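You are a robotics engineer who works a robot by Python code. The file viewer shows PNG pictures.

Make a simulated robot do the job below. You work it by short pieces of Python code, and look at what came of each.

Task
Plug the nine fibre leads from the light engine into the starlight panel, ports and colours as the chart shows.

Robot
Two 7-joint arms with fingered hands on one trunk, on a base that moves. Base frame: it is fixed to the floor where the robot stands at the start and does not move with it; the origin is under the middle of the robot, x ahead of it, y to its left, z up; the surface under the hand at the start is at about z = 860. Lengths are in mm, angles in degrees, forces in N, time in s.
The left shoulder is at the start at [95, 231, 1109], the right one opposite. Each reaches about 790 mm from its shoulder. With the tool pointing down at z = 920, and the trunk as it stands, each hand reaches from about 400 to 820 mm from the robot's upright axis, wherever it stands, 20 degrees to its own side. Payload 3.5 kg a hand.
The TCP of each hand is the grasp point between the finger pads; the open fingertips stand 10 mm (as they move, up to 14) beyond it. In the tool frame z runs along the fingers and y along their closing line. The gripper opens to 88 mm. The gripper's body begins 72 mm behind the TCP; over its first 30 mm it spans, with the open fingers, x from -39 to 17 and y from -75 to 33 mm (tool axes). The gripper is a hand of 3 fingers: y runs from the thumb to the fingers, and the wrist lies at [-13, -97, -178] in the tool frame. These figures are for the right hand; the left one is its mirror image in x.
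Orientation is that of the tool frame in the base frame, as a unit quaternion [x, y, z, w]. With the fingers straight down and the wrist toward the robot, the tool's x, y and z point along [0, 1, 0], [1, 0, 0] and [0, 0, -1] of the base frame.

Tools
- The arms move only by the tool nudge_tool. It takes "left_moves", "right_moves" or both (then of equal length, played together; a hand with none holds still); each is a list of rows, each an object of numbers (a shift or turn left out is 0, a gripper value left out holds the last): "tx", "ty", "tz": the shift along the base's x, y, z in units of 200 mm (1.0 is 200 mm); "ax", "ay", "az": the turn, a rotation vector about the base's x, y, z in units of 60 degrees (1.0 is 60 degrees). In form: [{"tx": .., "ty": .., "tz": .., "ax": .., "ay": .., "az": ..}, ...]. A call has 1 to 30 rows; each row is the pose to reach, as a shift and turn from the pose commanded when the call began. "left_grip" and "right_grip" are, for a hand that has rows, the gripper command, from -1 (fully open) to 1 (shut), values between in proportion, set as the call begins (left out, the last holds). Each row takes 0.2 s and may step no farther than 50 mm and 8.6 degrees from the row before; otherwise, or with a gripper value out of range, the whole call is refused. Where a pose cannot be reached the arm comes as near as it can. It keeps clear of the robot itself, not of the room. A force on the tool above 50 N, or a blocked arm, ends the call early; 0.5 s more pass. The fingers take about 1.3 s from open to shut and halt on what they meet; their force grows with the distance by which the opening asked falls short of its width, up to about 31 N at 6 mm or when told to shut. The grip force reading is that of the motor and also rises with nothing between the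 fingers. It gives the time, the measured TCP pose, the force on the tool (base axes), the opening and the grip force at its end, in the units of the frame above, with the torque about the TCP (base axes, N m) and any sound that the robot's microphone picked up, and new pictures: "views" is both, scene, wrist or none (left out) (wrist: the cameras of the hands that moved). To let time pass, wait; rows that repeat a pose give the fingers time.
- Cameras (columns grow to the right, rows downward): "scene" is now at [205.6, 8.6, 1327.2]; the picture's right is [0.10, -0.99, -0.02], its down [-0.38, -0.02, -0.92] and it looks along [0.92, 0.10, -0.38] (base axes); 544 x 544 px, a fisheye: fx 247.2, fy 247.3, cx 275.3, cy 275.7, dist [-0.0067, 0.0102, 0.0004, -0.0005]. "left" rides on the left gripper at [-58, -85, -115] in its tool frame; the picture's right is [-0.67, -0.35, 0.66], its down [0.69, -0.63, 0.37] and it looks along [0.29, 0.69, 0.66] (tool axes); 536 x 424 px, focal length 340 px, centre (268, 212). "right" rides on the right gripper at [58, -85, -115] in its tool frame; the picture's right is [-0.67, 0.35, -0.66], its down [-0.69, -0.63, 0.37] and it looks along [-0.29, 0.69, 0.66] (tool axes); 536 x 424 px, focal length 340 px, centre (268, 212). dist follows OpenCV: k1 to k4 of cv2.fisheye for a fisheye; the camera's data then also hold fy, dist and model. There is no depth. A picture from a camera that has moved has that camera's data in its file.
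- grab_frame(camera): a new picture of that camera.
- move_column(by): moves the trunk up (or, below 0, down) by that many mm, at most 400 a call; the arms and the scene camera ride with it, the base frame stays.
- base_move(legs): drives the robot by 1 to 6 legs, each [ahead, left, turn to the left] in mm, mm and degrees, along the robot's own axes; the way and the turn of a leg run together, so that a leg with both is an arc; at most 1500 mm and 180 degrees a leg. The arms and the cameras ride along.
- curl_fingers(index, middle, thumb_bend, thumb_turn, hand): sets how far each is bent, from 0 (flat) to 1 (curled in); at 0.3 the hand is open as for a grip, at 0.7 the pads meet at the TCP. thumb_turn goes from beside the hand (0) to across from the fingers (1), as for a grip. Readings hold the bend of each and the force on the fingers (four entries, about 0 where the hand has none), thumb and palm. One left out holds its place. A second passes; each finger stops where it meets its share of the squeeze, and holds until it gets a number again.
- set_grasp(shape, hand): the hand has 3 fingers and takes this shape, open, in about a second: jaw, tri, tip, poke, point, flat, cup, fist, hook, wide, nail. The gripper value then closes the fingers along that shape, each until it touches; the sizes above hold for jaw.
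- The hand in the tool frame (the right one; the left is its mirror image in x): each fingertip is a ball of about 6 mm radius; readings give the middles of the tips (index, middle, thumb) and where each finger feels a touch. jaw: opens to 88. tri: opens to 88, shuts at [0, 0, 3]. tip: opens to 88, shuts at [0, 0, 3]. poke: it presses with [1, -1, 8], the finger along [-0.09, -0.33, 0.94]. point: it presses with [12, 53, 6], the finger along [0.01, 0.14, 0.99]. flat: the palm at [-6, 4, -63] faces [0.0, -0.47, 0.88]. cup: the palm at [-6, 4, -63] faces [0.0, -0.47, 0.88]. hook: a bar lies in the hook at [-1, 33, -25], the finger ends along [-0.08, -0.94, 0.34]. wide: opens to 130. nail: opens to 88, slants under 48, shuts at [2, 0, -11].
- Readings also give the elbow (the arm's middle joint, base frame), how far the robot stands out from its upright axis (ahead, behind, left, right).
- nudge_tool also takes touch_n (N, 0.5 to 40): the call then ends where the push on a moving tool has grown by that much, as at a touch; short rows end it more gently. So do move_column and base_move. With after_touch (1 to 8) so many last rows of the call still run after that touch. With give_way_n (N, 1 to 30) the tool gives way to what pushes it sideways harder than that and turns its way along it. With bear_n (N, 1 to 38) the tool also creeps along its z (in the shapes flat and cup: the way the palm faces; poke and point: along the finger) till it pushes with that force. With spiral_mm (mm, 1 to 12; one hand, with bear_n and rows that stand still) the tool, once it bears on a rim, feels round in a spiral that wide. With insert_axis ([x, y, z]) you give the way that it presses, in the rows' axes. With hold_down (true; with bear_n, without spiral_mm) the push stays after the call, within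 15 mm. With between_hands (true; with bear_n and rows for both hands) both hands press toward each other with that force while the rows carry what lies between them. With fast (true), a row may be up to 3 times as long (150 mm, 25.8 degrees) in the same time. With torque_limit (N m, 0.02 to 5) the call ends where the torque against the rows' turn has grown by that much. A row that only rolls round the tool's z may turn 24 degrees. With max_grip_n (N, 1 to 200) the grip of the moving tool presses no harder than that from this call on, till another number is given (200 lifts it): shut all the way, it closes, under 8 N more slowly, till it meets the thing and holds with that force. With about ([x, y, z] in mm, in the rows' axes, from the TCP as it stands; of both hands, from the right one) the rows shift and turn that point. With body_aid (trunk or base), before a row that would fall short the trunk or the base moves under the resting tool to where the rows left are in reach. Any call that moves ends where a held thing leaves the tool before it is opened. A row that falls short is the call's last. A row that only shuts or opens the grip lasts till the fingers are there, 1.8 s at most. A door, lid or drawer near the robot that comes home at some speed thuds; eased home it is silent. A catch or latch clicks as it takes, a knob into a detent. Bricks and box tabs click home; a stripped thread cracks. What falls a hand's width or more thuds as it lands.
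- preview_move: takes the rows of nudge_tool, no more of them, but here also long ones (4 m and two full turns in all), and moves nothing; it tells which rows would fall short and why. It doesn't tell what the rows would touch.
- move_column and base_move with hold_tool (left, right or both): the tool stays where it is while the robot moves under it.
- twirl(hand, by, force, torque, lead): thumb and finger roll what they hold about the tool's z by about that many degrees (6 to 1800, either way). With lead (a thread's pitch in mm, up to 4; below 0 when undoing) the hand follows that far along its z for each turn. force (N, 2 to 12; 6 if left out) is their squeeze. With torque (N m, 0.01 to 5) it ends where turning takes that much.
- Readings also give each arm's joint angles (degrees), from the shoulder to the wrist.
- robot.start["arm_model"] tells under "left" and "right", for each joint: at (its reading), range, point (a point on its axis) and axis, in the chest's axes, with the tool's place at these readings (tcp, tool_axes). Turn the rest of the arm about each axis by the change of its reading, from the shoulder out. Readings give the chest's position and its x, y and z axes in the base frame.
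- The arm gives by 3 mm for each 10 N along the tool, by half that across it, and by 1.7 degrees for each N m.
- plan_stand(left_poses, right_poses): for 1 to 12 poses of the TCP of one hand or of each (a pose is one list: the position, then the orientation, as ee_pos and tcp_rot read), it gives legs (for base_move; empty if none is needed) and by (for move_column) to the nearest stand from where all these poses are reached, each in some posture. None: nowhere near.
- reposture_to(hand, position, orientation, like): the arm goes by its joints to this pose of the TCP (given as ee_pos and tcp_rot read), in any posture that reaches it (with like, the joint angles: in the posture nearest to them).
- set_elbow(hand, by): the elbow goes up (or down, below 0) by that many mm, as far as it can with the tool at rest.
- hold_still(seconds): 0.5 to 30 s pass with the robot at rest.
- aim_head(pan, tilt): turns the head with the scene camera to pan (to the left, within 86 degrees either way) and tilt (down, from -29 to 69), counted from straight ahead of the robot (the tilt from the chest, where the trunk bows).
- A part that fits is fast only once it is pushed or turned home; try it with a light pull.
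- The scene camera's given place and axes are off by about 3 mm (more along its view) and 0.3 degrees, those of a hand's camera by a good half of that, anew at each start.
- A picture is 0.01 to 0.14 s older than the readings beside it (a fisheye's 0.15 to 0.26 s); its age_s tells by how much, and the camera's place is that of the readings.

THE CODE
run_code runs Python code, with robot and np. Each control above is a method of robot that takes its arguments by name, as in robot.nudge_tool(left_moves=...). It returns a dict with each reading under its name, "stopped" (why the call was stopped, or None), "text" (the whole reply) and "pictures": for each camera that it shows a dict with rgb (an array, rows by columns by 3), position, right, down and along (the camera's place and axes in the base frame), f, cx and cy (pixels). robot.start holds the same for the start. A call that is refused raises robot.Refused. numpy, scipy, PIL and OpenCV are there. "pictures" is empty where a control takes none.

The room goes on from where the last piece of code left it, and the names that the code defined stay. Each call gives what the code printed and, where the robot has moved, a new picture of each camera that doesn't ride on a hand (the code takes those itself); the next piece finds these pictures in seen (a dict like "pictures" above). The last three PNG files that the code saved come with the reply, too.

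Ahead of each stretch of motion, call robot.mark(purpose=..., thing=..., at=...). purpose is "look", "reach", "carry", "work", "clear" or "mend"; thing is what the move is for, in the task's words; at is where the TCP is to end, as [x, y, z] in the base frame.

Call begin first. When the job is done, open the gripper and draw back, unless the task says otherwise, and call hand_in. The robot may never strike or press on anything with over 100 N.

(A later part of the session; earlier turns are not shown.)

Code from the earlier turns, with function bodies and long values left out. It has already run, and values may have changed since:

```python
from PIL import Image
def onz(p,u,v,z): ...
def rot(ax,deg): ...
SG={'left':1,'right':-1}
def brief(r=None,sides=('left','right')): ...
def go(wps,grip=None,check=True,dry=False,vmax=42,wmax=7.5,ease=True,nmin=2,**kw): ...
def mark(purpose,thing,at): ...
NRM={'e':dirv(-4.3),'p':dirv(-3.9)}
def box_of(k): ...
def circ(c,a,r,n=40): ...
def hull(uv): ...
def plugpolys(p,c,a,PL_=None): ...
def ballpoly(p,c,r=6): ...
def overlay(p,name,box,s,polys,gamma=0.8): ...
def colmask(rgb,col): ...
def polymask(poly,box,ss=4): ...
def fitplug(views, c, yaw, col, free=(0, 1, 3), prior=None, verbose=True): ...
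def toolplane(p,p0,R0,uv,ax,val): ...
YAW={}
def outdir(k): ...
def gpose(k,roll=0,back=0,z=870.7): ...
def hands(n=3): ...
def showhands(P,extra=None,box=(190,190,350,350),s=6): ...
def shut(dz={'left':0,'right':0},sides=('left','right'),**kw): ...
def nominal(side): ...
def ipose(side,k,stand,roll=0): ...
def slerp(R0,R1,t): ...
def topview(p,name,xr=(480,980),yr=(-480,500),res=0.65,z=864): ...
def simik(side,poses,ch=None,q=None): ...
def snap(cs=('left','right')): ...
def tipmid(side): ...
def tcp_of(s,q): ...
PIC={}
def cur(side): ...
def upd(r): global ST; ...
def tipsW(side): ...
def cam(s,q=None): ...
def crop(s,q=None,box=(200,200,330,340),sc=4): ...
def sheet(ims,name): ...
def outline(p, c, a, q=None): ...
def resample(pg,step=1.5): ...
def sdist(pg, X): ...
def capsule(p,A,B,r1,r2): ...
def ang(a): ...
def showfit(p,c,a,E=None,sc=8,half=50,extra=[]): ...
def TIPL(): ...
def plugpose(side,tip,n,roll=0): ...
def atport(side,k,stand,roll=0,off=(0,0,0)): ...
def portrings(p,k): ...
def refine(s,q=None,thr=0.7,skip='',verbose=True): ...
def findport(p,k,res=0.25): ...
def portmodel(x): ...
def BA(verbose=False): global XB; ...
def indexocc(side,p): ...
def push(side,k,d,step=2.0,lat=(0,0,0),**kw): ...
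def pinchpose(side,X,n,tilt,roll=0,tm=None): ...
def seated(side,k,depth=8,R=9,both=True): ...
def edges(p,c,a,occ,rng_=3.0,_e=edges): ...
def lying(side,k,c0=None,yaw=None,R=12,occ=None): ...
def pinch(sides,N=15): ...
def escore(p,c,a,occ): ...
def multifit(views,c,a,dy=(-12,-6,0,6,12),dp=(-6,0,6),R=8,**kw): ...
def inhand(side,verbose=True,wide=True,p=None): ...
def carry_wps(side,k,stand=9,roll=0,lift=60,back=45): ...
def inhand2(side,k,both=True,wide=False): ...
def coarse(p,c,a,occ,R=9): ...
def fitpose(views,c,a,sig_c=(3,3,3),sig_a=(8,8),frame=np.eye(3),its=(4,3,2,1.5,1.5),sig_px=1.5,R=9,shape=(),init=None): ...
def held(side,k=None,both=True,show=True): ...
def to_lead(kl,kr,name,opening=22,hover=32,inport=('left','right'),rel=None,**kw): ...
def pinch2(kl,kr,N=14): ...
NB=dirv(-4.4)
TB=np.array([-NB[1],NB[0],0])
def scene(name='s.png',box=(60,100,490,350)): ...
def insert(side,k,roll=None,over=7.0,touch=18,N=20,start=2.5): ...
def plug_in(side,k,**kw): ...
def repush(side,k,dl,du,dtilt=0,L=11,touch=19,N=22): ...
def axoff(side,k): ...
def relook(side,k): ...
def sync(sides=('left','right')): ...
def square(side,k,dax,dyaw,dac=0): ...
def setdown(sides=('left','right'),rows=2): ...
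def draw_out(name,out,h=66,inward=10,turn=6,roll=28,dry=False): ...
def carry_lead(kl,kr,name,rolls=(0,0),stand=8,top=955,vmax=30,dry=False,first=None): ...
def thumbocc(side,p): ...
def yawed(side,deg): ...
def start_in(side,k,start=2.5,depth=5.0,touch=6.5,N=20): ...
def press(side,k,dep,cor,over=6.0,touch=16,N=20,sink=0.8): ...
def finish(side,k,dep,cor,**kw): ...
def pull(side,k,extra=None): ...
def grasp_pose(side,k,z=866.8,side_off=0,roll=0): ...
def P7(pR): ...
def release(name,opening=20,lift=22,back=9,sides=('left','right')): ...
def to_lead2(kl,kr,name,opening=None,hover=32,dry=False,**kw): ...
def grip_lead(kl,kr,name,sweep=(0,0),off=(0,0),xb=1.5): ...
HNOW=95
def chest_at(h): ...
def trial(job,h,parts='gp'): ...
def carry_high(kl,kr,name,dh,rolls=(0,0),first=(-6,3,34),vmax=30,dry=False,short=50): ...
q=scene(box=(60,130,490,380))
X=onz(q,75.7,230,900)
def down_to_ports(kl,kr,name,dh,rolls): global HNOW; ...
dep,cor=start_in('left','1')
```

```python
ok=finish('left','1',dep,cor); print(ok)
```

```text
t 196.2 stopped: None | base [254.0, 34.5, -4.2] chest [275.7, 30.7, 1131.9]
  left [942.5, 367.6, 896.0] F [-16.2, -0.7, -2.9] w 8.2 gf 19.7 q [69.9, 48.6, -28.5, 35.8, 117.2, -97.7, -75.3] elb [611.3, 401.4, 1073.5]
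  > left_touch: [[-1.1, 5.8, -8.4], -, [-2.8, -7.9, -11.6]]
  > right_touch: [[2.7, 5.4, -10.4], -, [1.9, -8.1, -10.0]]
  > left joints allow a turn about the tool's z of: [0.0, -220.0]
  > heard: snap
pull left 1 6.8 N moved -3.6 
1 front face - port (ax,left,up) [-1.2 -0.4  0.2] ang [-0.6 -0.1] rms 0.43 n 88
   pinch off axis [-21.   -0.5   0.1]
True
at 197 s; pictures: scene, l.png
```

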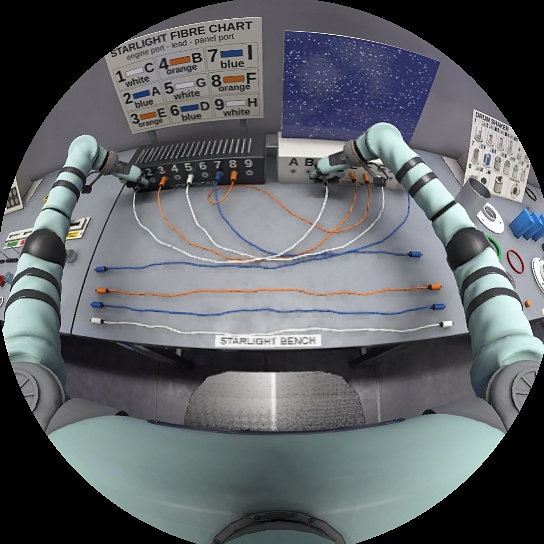

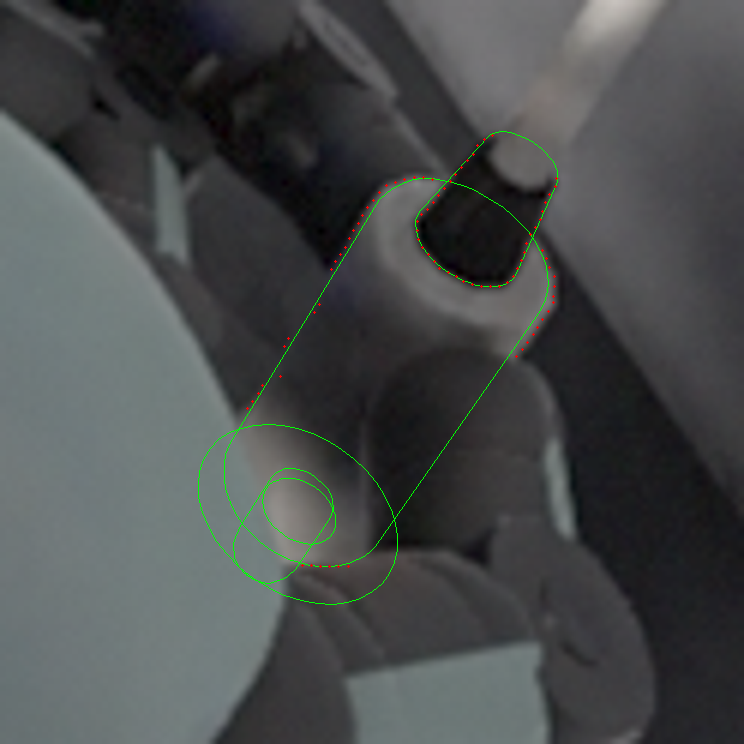

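```python
held('right','C',both=False,show=False)
dep,cor=start_in('right','C')
```

```text
right in hand: yaw -0.1 (tips 0.4) tilt 21.9 ahead 2.5 below 0.2 rms 0.30 score [74.] | tip-port (ax,left,up) [-8.7  0.3 -2.8] ang [ 1.  -2.2] ports 9D/
t 199.1 stopped: None | base [254.1, 34.5, -4.2] chest [279.3, 32.5, 1131.0]
  right [906.1, -143.9, 895.9] F [-2.4, -1.9, 1.2] w 8.3 gf 19.2 q [68.3, 36.8, -37.6, 63.5, 106.6, -77.3, -50.8] elb [570.4, -334.7, 1035.1]
  > left_touch: [[-2.2, 6.2, -8.6], -, [-1.8, -8.3, -10.4]]
  > right_touch: [[5.3, 3.9, -11.1], -, [2.6, -7.8, -12.4]]
  > right joints allow a turn about the tool's z of: [200.0, -40.0]
right in hand: yaw -0.5 (tips 1.2) tilt 24.5 ahead 1.6 below -1.5 rms 0.31 score [70.] | tip-port (ax,left,up) [-6.   0.2  0.3] ang [-0.2 -2.6] ports 9D/
   depth 1.9 angle error [-0.2 -2.6] lever 22.7 pinch off axis [-0.6 -0.5] -> corr [-0.1 -1. ]
at 199 s; pictures: scene, r.png
```

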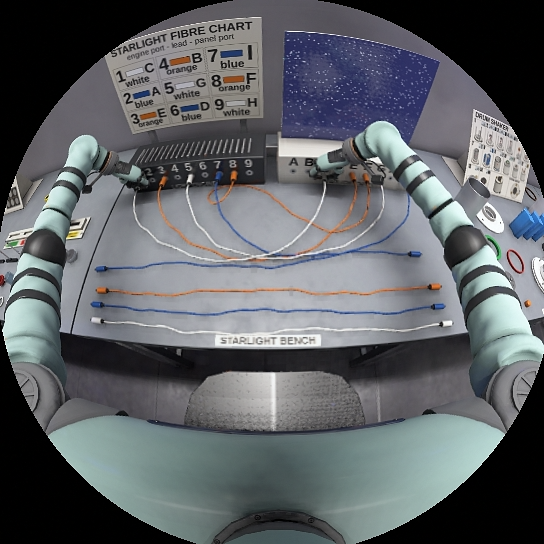

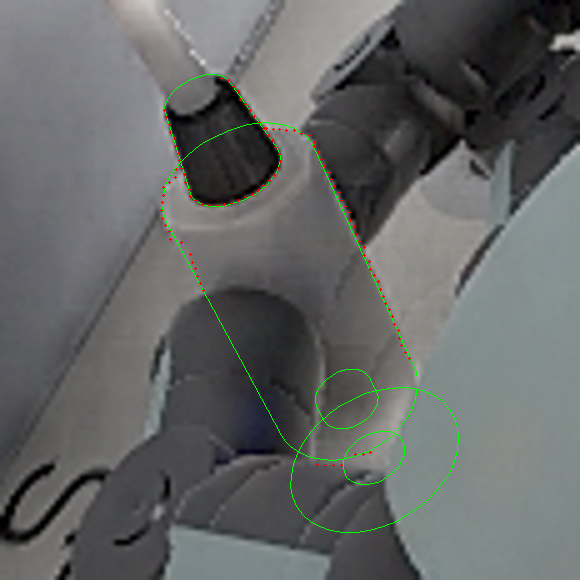

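```python
ok=finish('right','C',dep,cor); print(ok)
```

```text
t 201.3 stopped: None | base [254.0, 34.5, -4.2] chest [276.6, 31.0, 1130.3]
  right [914.2, -143.7, 894.6] F [-17.6, -0.4, -0.3] w 8.4 gf 20.0 q [69.9, 34.9, -37.4, 58.6, 107.0, -77.6, -53.5] elb [578.8, -326.5, 1035.3]
  > left_touch: [[-1.7, 7.0, -9.1], -, [-2.3, -7.9, -11.0]]
  > right_touch: [[1.6, 5.3, -9.9], -, [5.4, -8.4, -12.2]]
  > right joints allow a turn about the tool's z of: [200.0, -30.0]
  > heard: snap
pull right C 4.2 N moved -3.7 
C front face - port (ax,left,up) [-1.4 -0.1  0.3] ang [-0.4  0.4] rms 0.34 n 102
   pinch off axis [-16.8  -0.5  -1.6]
True
at 203 s; pictures: scene, r.png
```

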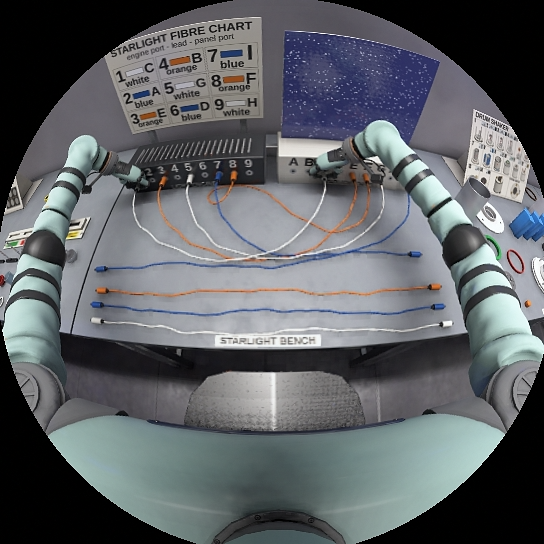

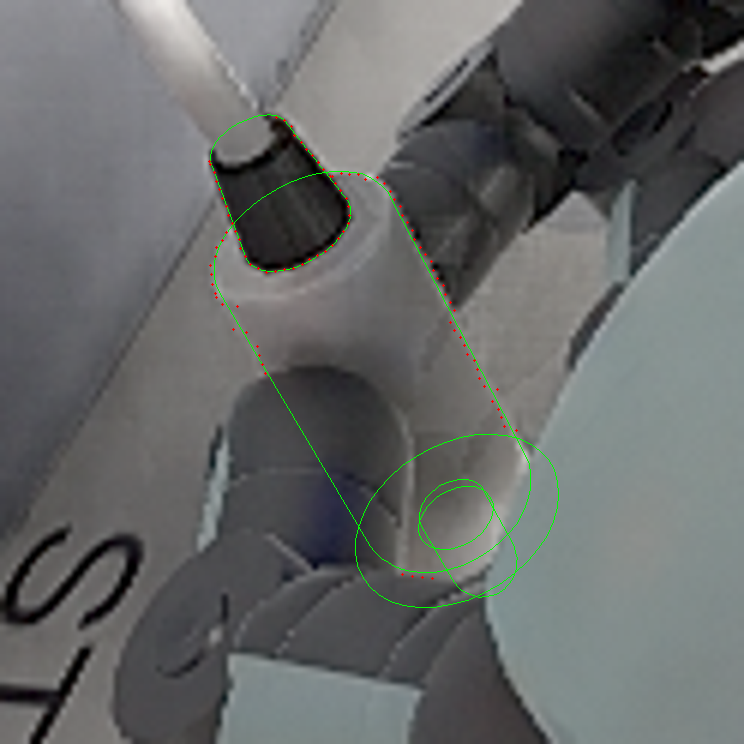

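```python
YAW['r4']=-93
to_lead('l5','r4','blue fibre lead (6-D)',opening=20.5)
```

```text
t 206.7 stopped: None | base [254.1, 34.5, -4.2] chest [275.7, 30.5, 1131.3]
  left [690.6, 440.0, 890.1] F [-0.4, -0.6, 0.8] w 21.3 gf 0.1 q [3.6, 98.6, -14.1, 133.0, 56.9, -78.0, 79.2] elb [391.3, 561.5, 1158.7]
  right [671.1, -344.8, 889.6] F [0.2, 0.0, 0.1] w 20.0 gf 0.1 q [37.4, 79.6, -39.1, 133.9, 64.6, -104.3, 86.2] elb [391.9, -498.1, 1079.5]
  > left joints allow a turn about the tool's z of: [290.0, -50.0]
  > right joints allow a turn about the tool's z of: [30.0, -300.0]
l5 [691.8 435.3 866.6] [89.9  0.2] rms 0.33 n 149
r4 [ 673.8 -344.2  866.6] [-95.3   0.2] rms 0.42 n 141
at 207 s; pictures: scene, l.png
```

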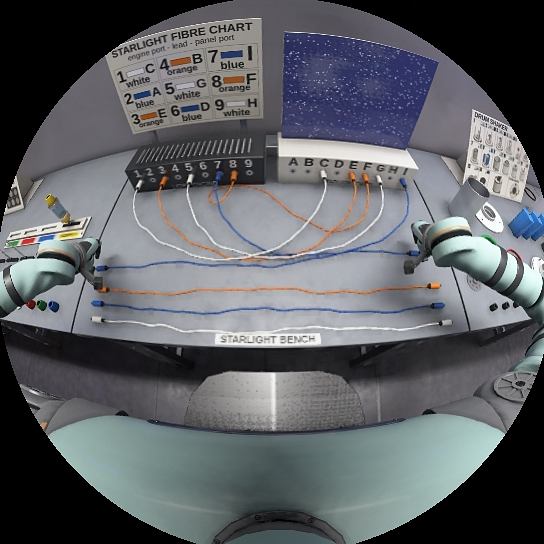

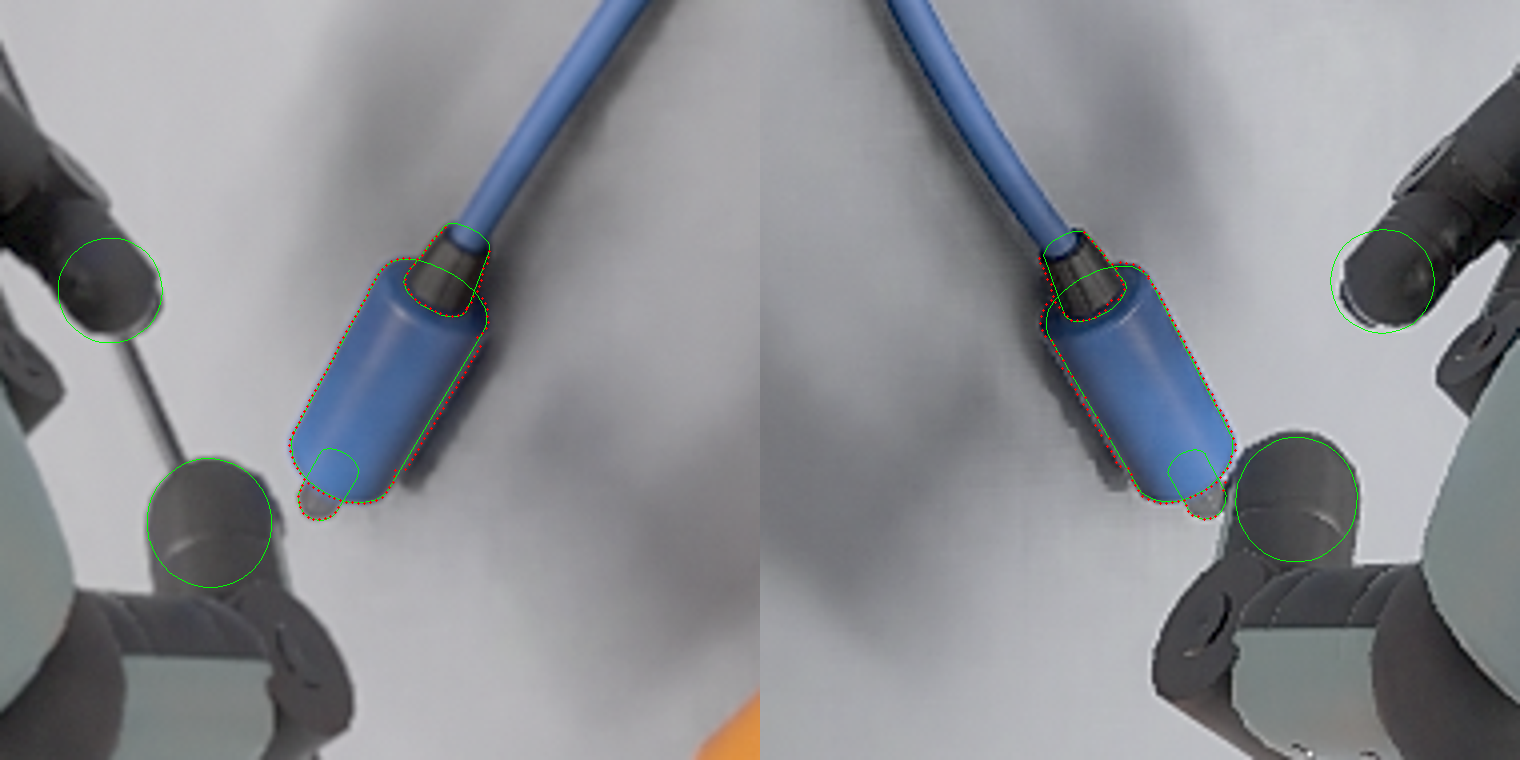

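```python
grip_lead('l5','r4','blue fibre lead (6-D)',xb=1.0)
```

```text
t 208.5 stopped: None | base [254.1, 34.5, -4.2] chest [275.4, 30.1, 1131.3]
  left [692.9, 436.2, 856.9] F [1.2, -0.3, 2.4] w 21.8 gf 0.0 q [7.7, 89.1, -19.7, 130.6, 53.4, -84.2, 79.7] elb [391.4, 564.0, 1109.4]
  right [674.6, -345.9, 859.4] F [-0.6, 0.9, -0.8] w 20.0 gf 0.1 q [35.8, 75.4, -41.8, 130.5, 59.5, -104.6, 87.9] elb [397.0, -489.2, 1057.5]
  > left_touch: [[-5.1, 12.6, -4.7], -, [-5.3, -13.5, -6.4]]
  > left joints allow a turn about the tool's z of: [290.0, -180.0]
  > right joints allow a turn about the tool's z of: [40.0, -300.0]
left [709.1 429.4 867.1 675.3 429.3 868. ]
right [ 689.3 -341.9  866.8  658.  -339.2  869.3]
l5 [691.9 434.9 866.6] [89.9  0.1] ahead 5.6 across -0.2 dyaw -0.3 score 0.67
r4 [ 673.7 -345.4  866.6] [-95.1   0.3] ahead 4.9 across 0.5 dyaw 0.0 score 0.75
at 208 s; pictures: scene, l.png
```

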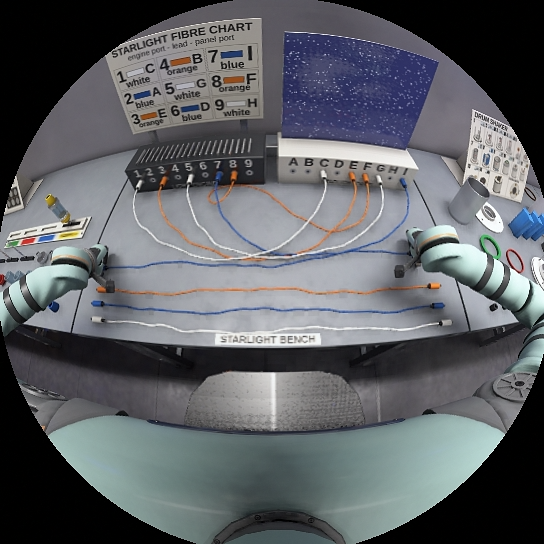

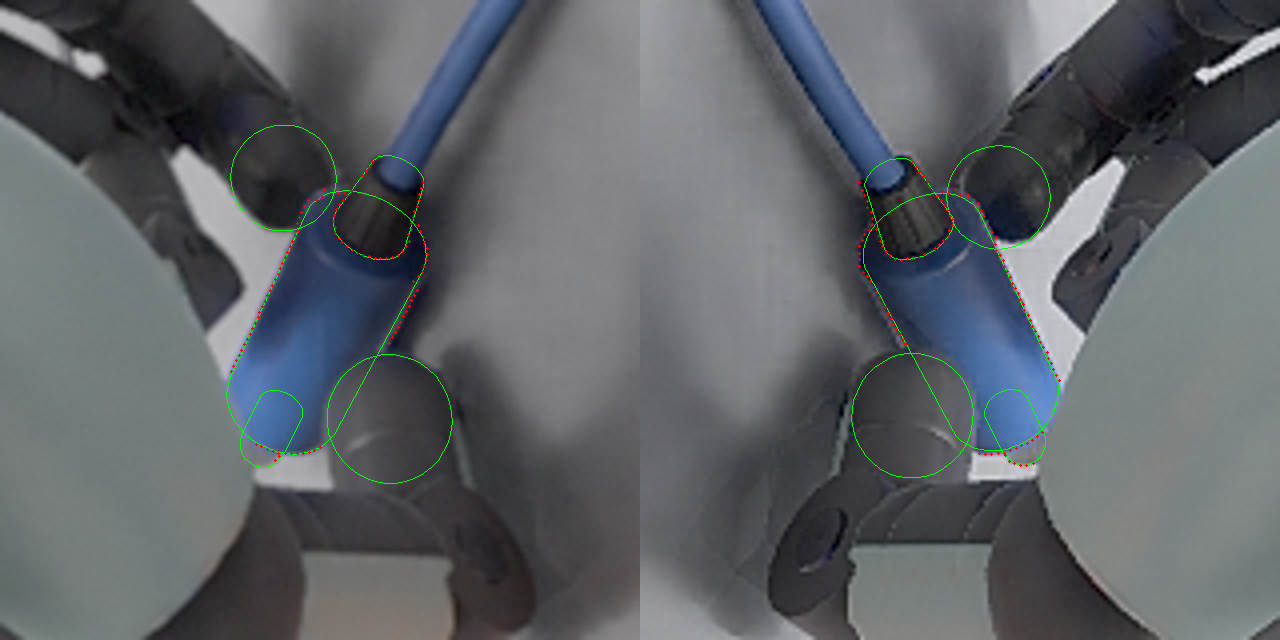

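```python
setdown(sides=('right',))
pinch2('l5','r4',N=14)
q=robot.grab_frame(camera='scene')['pictures']['scene']; topview(q,'t.png',xr=(480,800),yr=(-460,480),res=0.62)
draw_out('blue',(58,58),h=60,inward=5,roll=28,dry=True)
```

```text
t 209.4 stopped: None | base [254.1, 34.5, -4.2] chest [275.9, 29.9, 1133.1]
  right [674.5, -345.8, 857.7] F [1.3, -0.9, 2.5] w 20.7 gf 0.0 q [35.8, 75.1, -41.9, 130.3, 59.2, -104.6, 87.9] elb [399.0, -494.3, 1058.6]
  > left_mean force: [0.16, -0.96, 3.62]
  > left_touch: [[-4.6, 12.8, -3.9], -, [-5.3, -12.8, -4.6]]
  > right_mean force: [0.25, -0.29, 1.62]
  > right_touch: [[4.4, 13.5, -3.7], -, -]
  > right joints allow a turn about the tool's z of: [40.0, -300.0]
right [ 691.8 -341.1  865.9  659.  -337.9  868.5]
t 211.1 stopped: None | base [254.1, 34.5, -4.2] chest [276.4, 30.2, 1133.0]
  left [693.4, 435.3, 858.9] F [0.1, -0.4, 0.9] w 9.8 gf 6.9 q [7.6, 89.3, -19.6, 130.6, 53.5, -84.1, 79.6] elb [393.4, 564.4, 1112.4]
  right [673.1, -345.0, 857.4] F [0.4, -0.3, 2.0] w 9.6 gf 6.4 q [35.8, 75.2, -41.9, 130.5, 59.3, -104.8, 88.0] elb [397.8, -494.6, 1057.7]
  > left_mean force: [0.1, -0.23, 1.14]
  > left_touch: [[-2.8, 6.2, -8.8], -, [-1.9, -8.1, -12.9]]
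  > right_mean force: [0.12, -0.4, 0.83]
  > right_touch: [[2.9, 6.1, -8.8], -, [2.0, -8.4, -12.4]]
  > left joints allow a turn about the tool's z of: [290.0, -180.0]
  > right joints allow a turn about the tool's z of: [40.0, -300.0]
left [701.6 430.1 867.4 679.9 430.1 868.4] [[-2.9, 8.8, -10.9], [6.4, -2.9, -46.8], [-2.5, -12.9, -11.7]]
left in hand: yaw -0.3 (tips 0.1) tilt 23.7 ahead 3.4 below -0.5 rms 0.38 score [61.]
right [ 684.  -338.5  865.9  662.3 -336.7  867.2] [[3.3, 9.8, -11.0], [-7.4, -2.6, -47.5], [2.5, -12.0, -12.1]]
right in hand: yaw -0.8 (tips 0.7) tilt 23.6 ahead 5.4 below -0.2 rms 0.41 score [69.]
   left [687. 437. 881.] [  7.  92. -16. 132.  60. -85.  78.] err 0 elbow [ 394.  564. 1130.] wrist [ 595.  374. 1050.]
   left [658. 438. 904.] [ 12.  99. -15. 132.  82. -90.  68.] err 0 elbow [ 400.  560. 1167.] wrist [ 606.  374. 1090.]
   left [635. 437. 919.] [  21.   98.  -20.  130.   99. -103.   64.] err 0 elbow [ 412.  558. 1166.] wrist [ 620.  368. 1109.]
   right [ 668. -344.  879.] [  38.   77.  -41.  132.   66. -108.   88.] err 0 elbow [ 399. -493. 1071.] wrist [ 581. -272. 1048.]
   right [ 639. -341.  903.] [  47.   81.  -43.  132.   88. -113.   84.] err 0 elbow [ 409. -495. 1107.] wrist [ 592. -275. 1089.]
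   right [ 616. -336.  917.] [  58.   83.  -51.  130.  106. -118.   81.] err 0 elbow [ 425. -491. 1133.] wrist [ 608. -271. 1109.]
6 rows; PREVIEW: every row is in reach
left fingertips at the last pose, as now bent (base frame): [[645.0, 428.0, 921.0], [651.0, 420.0, 959.0], [626.0, 430.0, 932.0]]
right fingertips at the last pose, as now bent (base frame): [[630.0, -329.0, 920.0], [635.0, -322.0, 959.0], [611.0, -329.0, 931.0]]
at 211 s; pictures: scene, l.png, r.png, t.png
```

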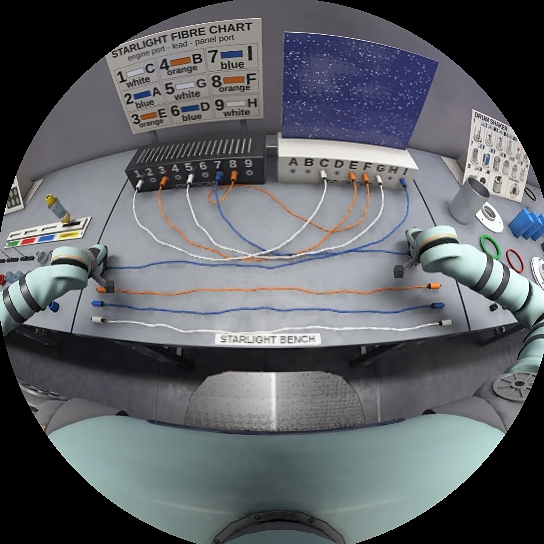

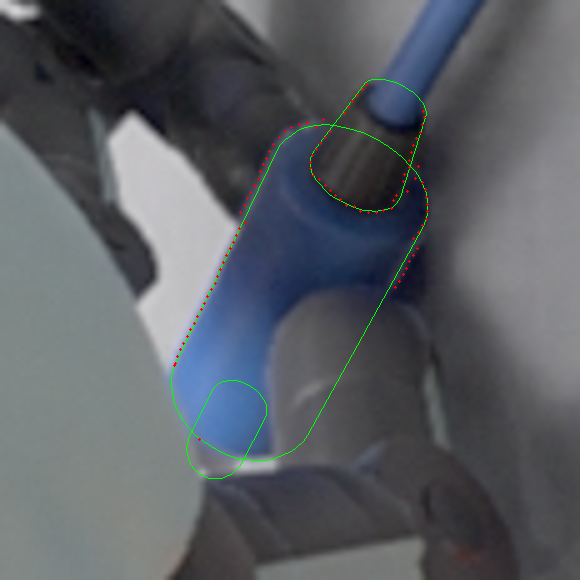

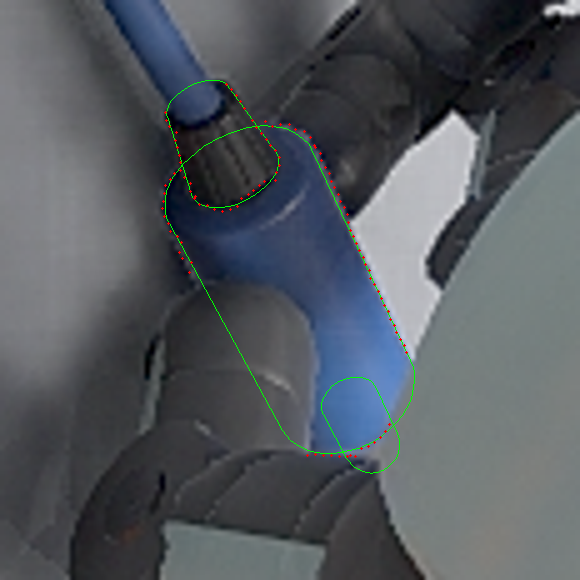

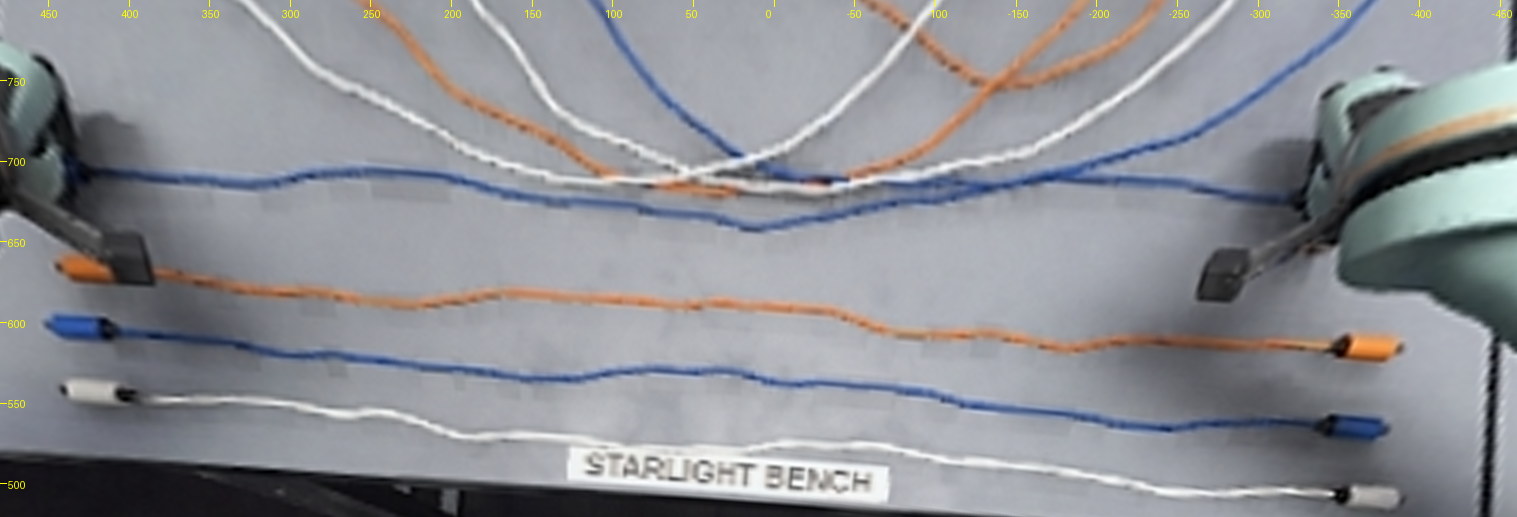

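```python
def carry_out(kl,kr,name,out,rolls=(0,0),stand=10,top=968,vmax=30,dry=False):
    wp={}
    for i,(s,k) in enumerate((('left',kl),('right',kr))):
        p0,R0=cur(s); p1,R1=atport(s,k,stand,rolls[i]); inw=-SG[s]*TB; lat=(p1-p0)@inw; fw=(p1-p0)@NB; o=out[i]
        Ra=rot([0,0,1],-SG[s]*5)@rot(TB,20)@R0
        d=p0+NB*min(fw*0.30,fw-80)+inw*(lat*0.52 if lat>80 else max(lat*0.56,12)); d[2]=top
        q=p1-NB*30-inw*np.clip(lat*0.03,0,4)+[0,0,22]
        wp[s]=[(p0-NB*o*0.25+inw*1+[0,0,22],slerp(R0,Ra,.15)),(p0-NB*o+inw*5+[0,0,56],Ra),(p0-NB*o*.8+inw*12+[0,0,92],slerp(Ra,R1,.1)),(d,slerp(Ra,R1,.58)),(q,slerp(Ra,R1,.97)),(p1,R1)]
    if dry:
        for s in wp: simik(s,wp[s])
        go(wp,vmax=vmax,wmax=6.5,dry=True); return
    mark('carry',name,wp['left'][-1][0]); go(wp,vmax=vmax,wmax=6.5); brief()
carry_out('6','D','blue fibre lead (6-D)',(30,42),rolls=(-11,-11),dry=True)
```

```text
left [685. 437. 881.] [  8.  93. -17. 131.  62. -86.  77.] err 0 elbow [ 396.  563. 1131.] wrist [ 597.  374. 1052.]
   left [662. 435. 915.] [ 20.  96. -19. 129.  90. -98.  65.] err 0 elbow [ 413.  558. 1156.] wrist [ 623.  370. 1103.]
   left [668. 427. 951.] [ 16. 104. -11. 130.  95. -88.  53.] err 0 elbow [ 402.  554. 1196.] wrist [ 618.  372. 1140.]
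   left [753. 302. 968.] [ 44.  75. -22. 121.  99. -97.  16.] err 0 elbow [ 496.  523. 1084.] wrist [ 678.  312. 1156.]
   left [878. 176. 917.] [ 60.  45. -31.  84.  99. -91. -35.] err 0 elbow [ 595.  399. 1023.] wrist [ 821.  240. 1101.]
   left [908. 169. 895.] [ 63.  39. -31.  72.  98. -89. -46.] err 0 elbow [ 607.  372. 1020.] wrist [ 854.  237. 1079.]
   right [ 663. -343.  879.] [  38.   77.  -41.  132.   68. -108.   88.] err 0 elbow [ 399. -494. 1074.] wrist [ 581. -272. 1050.]
   right [ 632. -337.  913.] [  51.   82.  -45.  131.   96. -116.   82.] err 0 elbow [ 416. -494. 1117.] wrist [ 598. -272. 1103.]
   right [ 641. -331.  949.] [  56.   86.  -44.  132.   99. -110.   71.] err 0 elbow [ 413. -495. 1143.] wrist [ 596. -274. 1139.]
   right [ 740. -259.  968.] [ 60.  70. -38. 117.  97. -94.  19.] err 0 elbow [ 471. -465. 1098.] wrist [ 666. -262. 1157.]
   right [ 856. -188.  917.] [ 65.  46. -38.  82. 100. -86. -35.] err 0 elbow [ 545. -380. 1042.] wrist [ 791. -244. 1101.]
   right [ 886. -186.  895.] [ 66.  40. -38.  70. 100. -84. -46.] err 0 elbow [ 561. -353. 1036.] wrist [ 824. -246. 1079.]
23 rows; PREVIEW: every row is in reach
left fingertips at the last pose, as now bent (base frame): [[899.0, 159.0, 901.0], [894.0, 165.0, 940.0], [902.0, 181.0, 906.0]]
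right fingertips at the last pose, as now bent (base frame): [[880.0, -175.0, 902.0], [875.0, -180.0, 941.0], [880.0, -196.0, 907.0]]
at 211 s; pictures: scene
```

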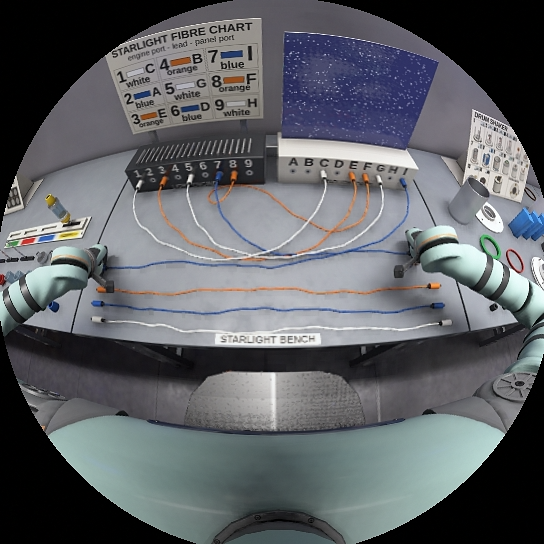

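```python
carry_out('6','D','blue fibre lead (6-D)',(30,42),rolls=(-11,-11))
held('left','6',both=True); held('right','D',both=True); q=scene(box=(60,115,490,365))
```

```text
t 216.2 stopped: None | base [254.1, 34.5, -4.2] chest [278.0, 30.9, 1131.1]
  left [906.9, 170.9, 893.2] F [-0.4, -0.3, -0.5] w 7.1 gf 6.3 q [62.0, 40.0, -30.1, 73.8, 98.2, -89.8, -44.6] elb [604.7, 378.0, 1016.9]
  right [887.0, -188.0, 893.3] F [-0.4, 0.3, -1.4] w 8.2 gf 5.7 q [62.7, 36.4, -27.9, 71.8, 95.8, -91.7, -44.2] elb [558.4, -343.2, 1013.7]
  > left_touch: [[-3.0, 6.2, -9.5], -, [-2.1, -8.3, -10.6]]
  > right_touch: [[3.2, 5.7, -9.3], -, [1.9, -8.8, -12.2]]
  > left joints allow a turn about the tool's z of: [190.0, -170.0]
  > right joints allow a turn about the tool's z of: [170.0, -70.0]
left in hand: yaw -1.6 (tips 1.0) tilt 15.5 ahead 4.8 below -1.0 rms 0.41 score [73. 65.] | tip-port (ax,left,up) [-9.8  2.5  1.7] ang [-0.3  8.2] ports AB/9
right in hand: yaw 0.5 (tips -1.5) tilt 22.8 ahead 5.0 below -0.1 rms 0.51 score [78. 64.] | tip-port (ax,left,up) [-9.4 -1.2 -3. ] ang [1.3 0.6] ports 9/AB
at 216 s; pictures: scene, l.png, r.png, s.png
```

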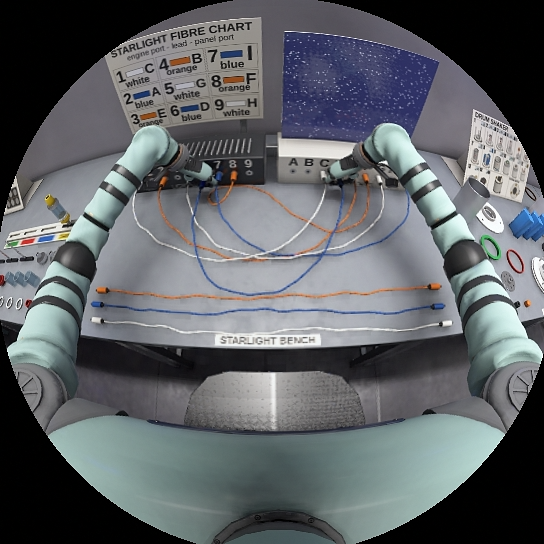

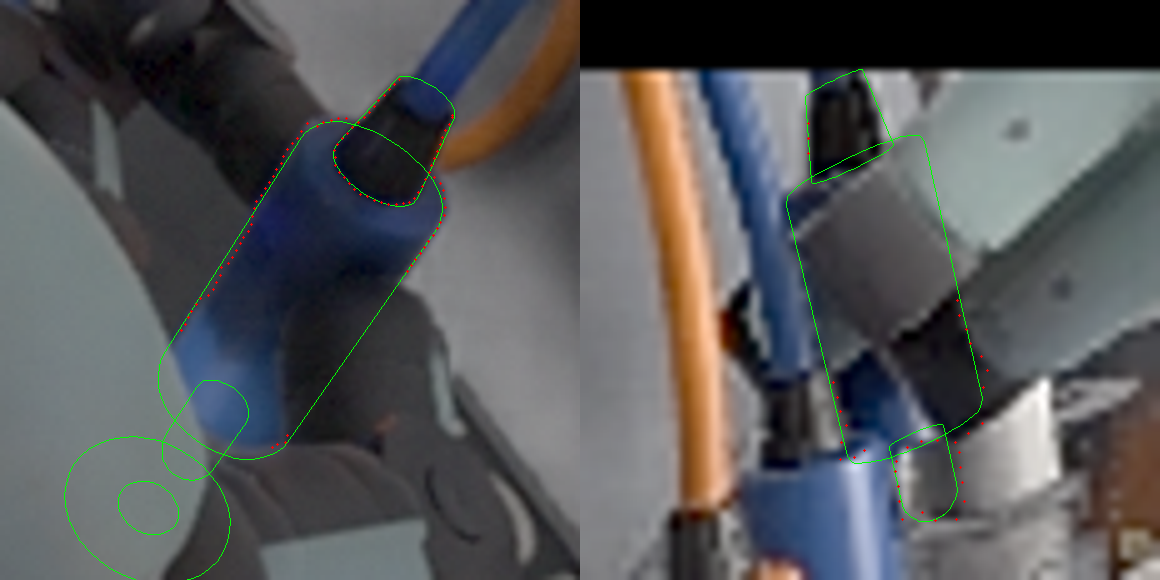

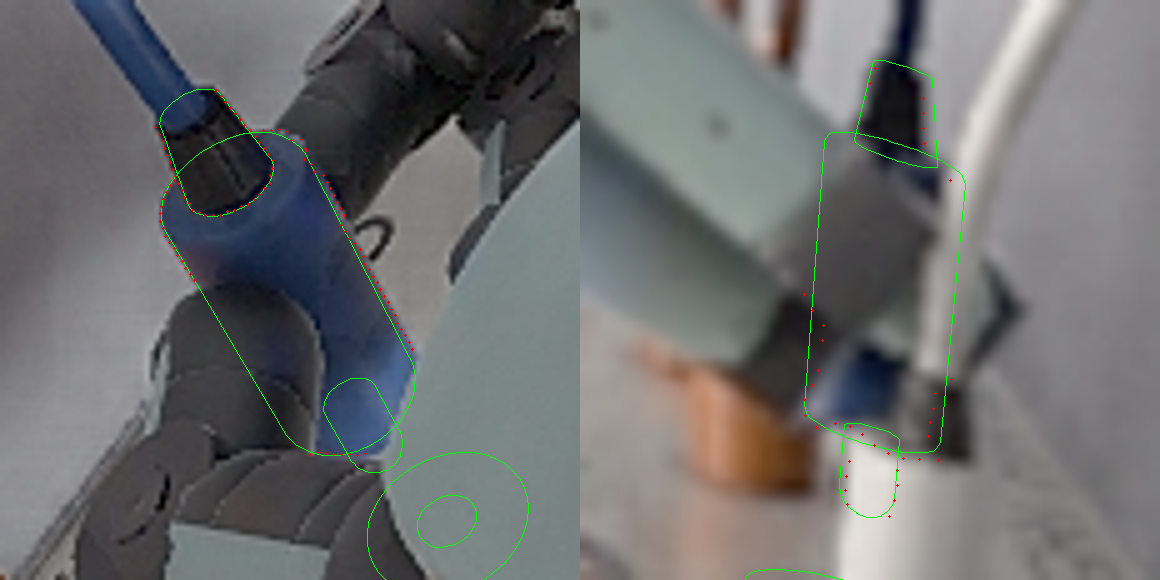

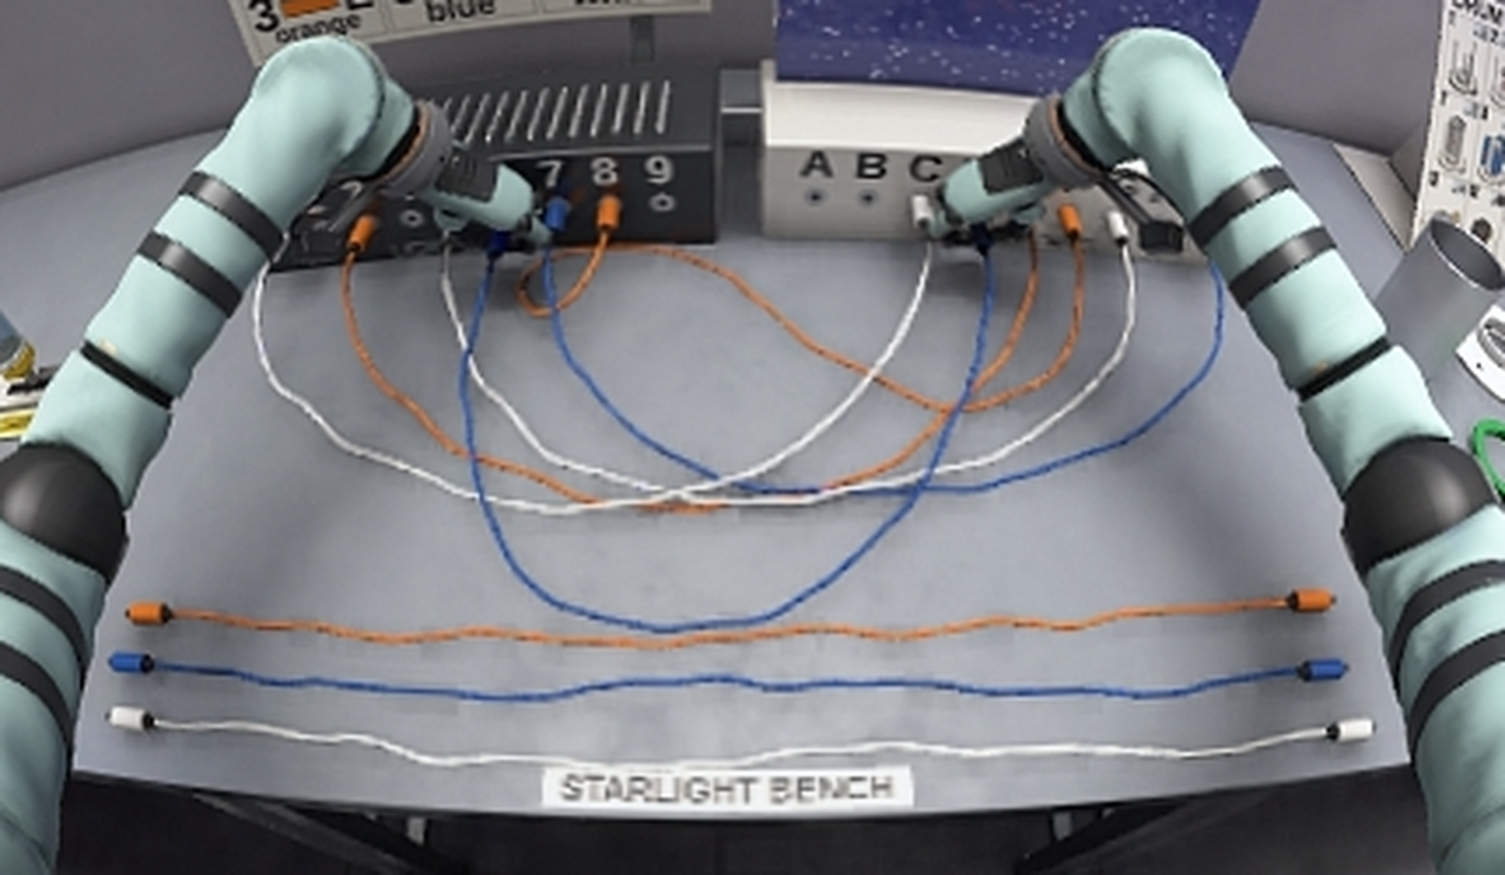

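```python
held('left','6',both=False); held('right','D',both=False)
for s,k in (('left','6'),('right','D')):
    print(s,axoff(s,k), 'roll',np.degrees(np.arcsin(cur(s)[1][2,1])))
Image.fromarray(np.hstack([PIC['left']['rgb'],PIC['right']['rgb']])).resize((1608,636)).save('t.png')
```

```text
left in hand: yaw 1.3 (tips 1.4) tilt 18.7 ahead 4.5 below -0.5 rms 0.30 score [75.] | tip-port (ax,left,up) [-9.8  1.1 -0.7] ang [-2.6  4.4] ports AB/
right in hand: yaw -0.6 (tips -1.3) tilt 20.3 ahead 4.7 below -0.7 rms 0.33 score [79.] | tip-port (ax,left,up) [-9.7 -1.7 -1.1] ang [0.7 3.2] ports 9/
left [-37.1   2.6  -3.3] roll -11.002813278676511
right [-37.3  -2.3  -3.3] roll -10.786351146547679
at 216 s; pictures: l.png, r.png, t.png
```

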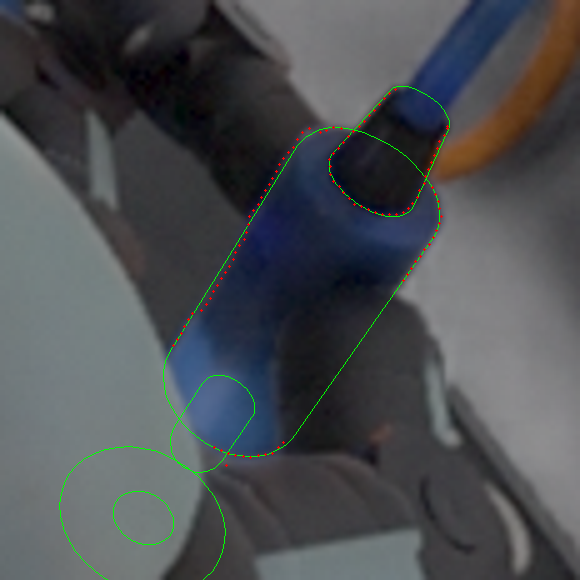

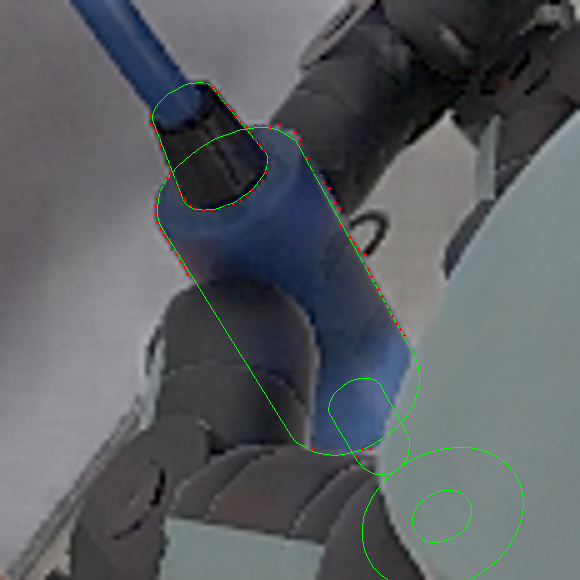

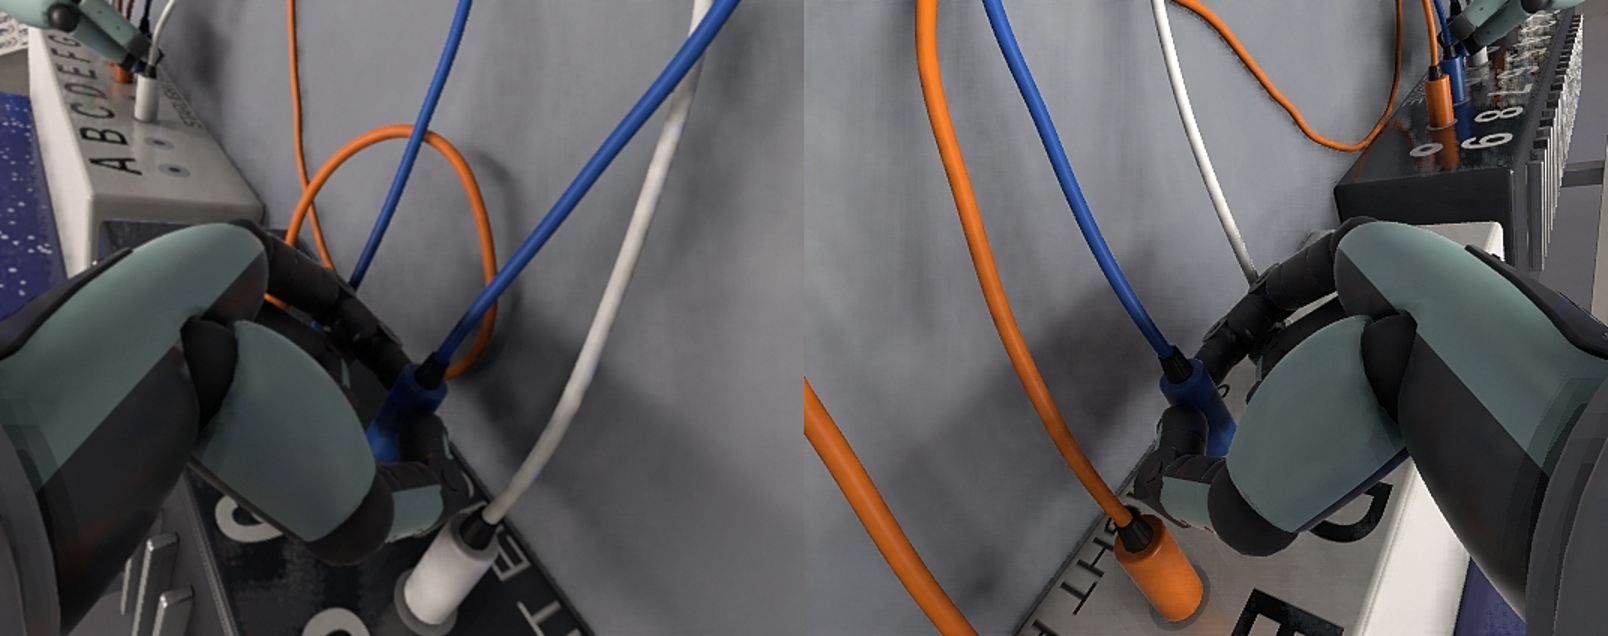

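```python
dep,cor=start_in('left','6')
Image.fromarray(np.hstack([PIC['left']['rgb'],PIC['right']['rgb']])).resize((1608,636)).save('t.png')
```

```text
t 218.2 stopped: stopped in row 7 (left hand): the force on the tool changed by as much as was asked; the commanded pose now lies on the row's line, as far along as the tool got | base [254.1, 34.5, -4.2] chest [278.0, 31.2, 1131.0]
  left [918.7, 167.5, 895.1] F [-0.1, 0.7, -0.8] w 6.2 gf 19.7 q [66.4, 37.7, -31.4, 66.1, 100.4, -92.5, -42.6] elb [616.3, 358.7, 1031.2]
  > left_touch: [[-2.6, 4.5, -9.2], -, [-2.4, -7.7, -11.3]]
  > right_touch: [[3.6, 5.6, -10.3], -, [2.5, -8.4, -10.3]]
  > left joints allow a turn about the tool's z of: [50.0, -200.0]
  > stopped in row 7 (left hand): the force on the tool changed by as much as was asked; the commanded pose now lies on the row's line, as far along as the tool got
left in hand: yaw 0.7 (tips 1.2) tilt 21.9 ahead 2.8 below -0.9 rms 0.40 score [67.] | tip-port (ax,left,up) [-6.7 -0.2  0.2] ang [ 1.2 -2.6] ports AB/
   depth 1.1 angle error [ 1.2 -2.6] lever 24.7 pinch off axis [0.2 0.3] -> corr [ 0.5 -1.1]
at 218 s; pictures: scene, l.png, t.png
```

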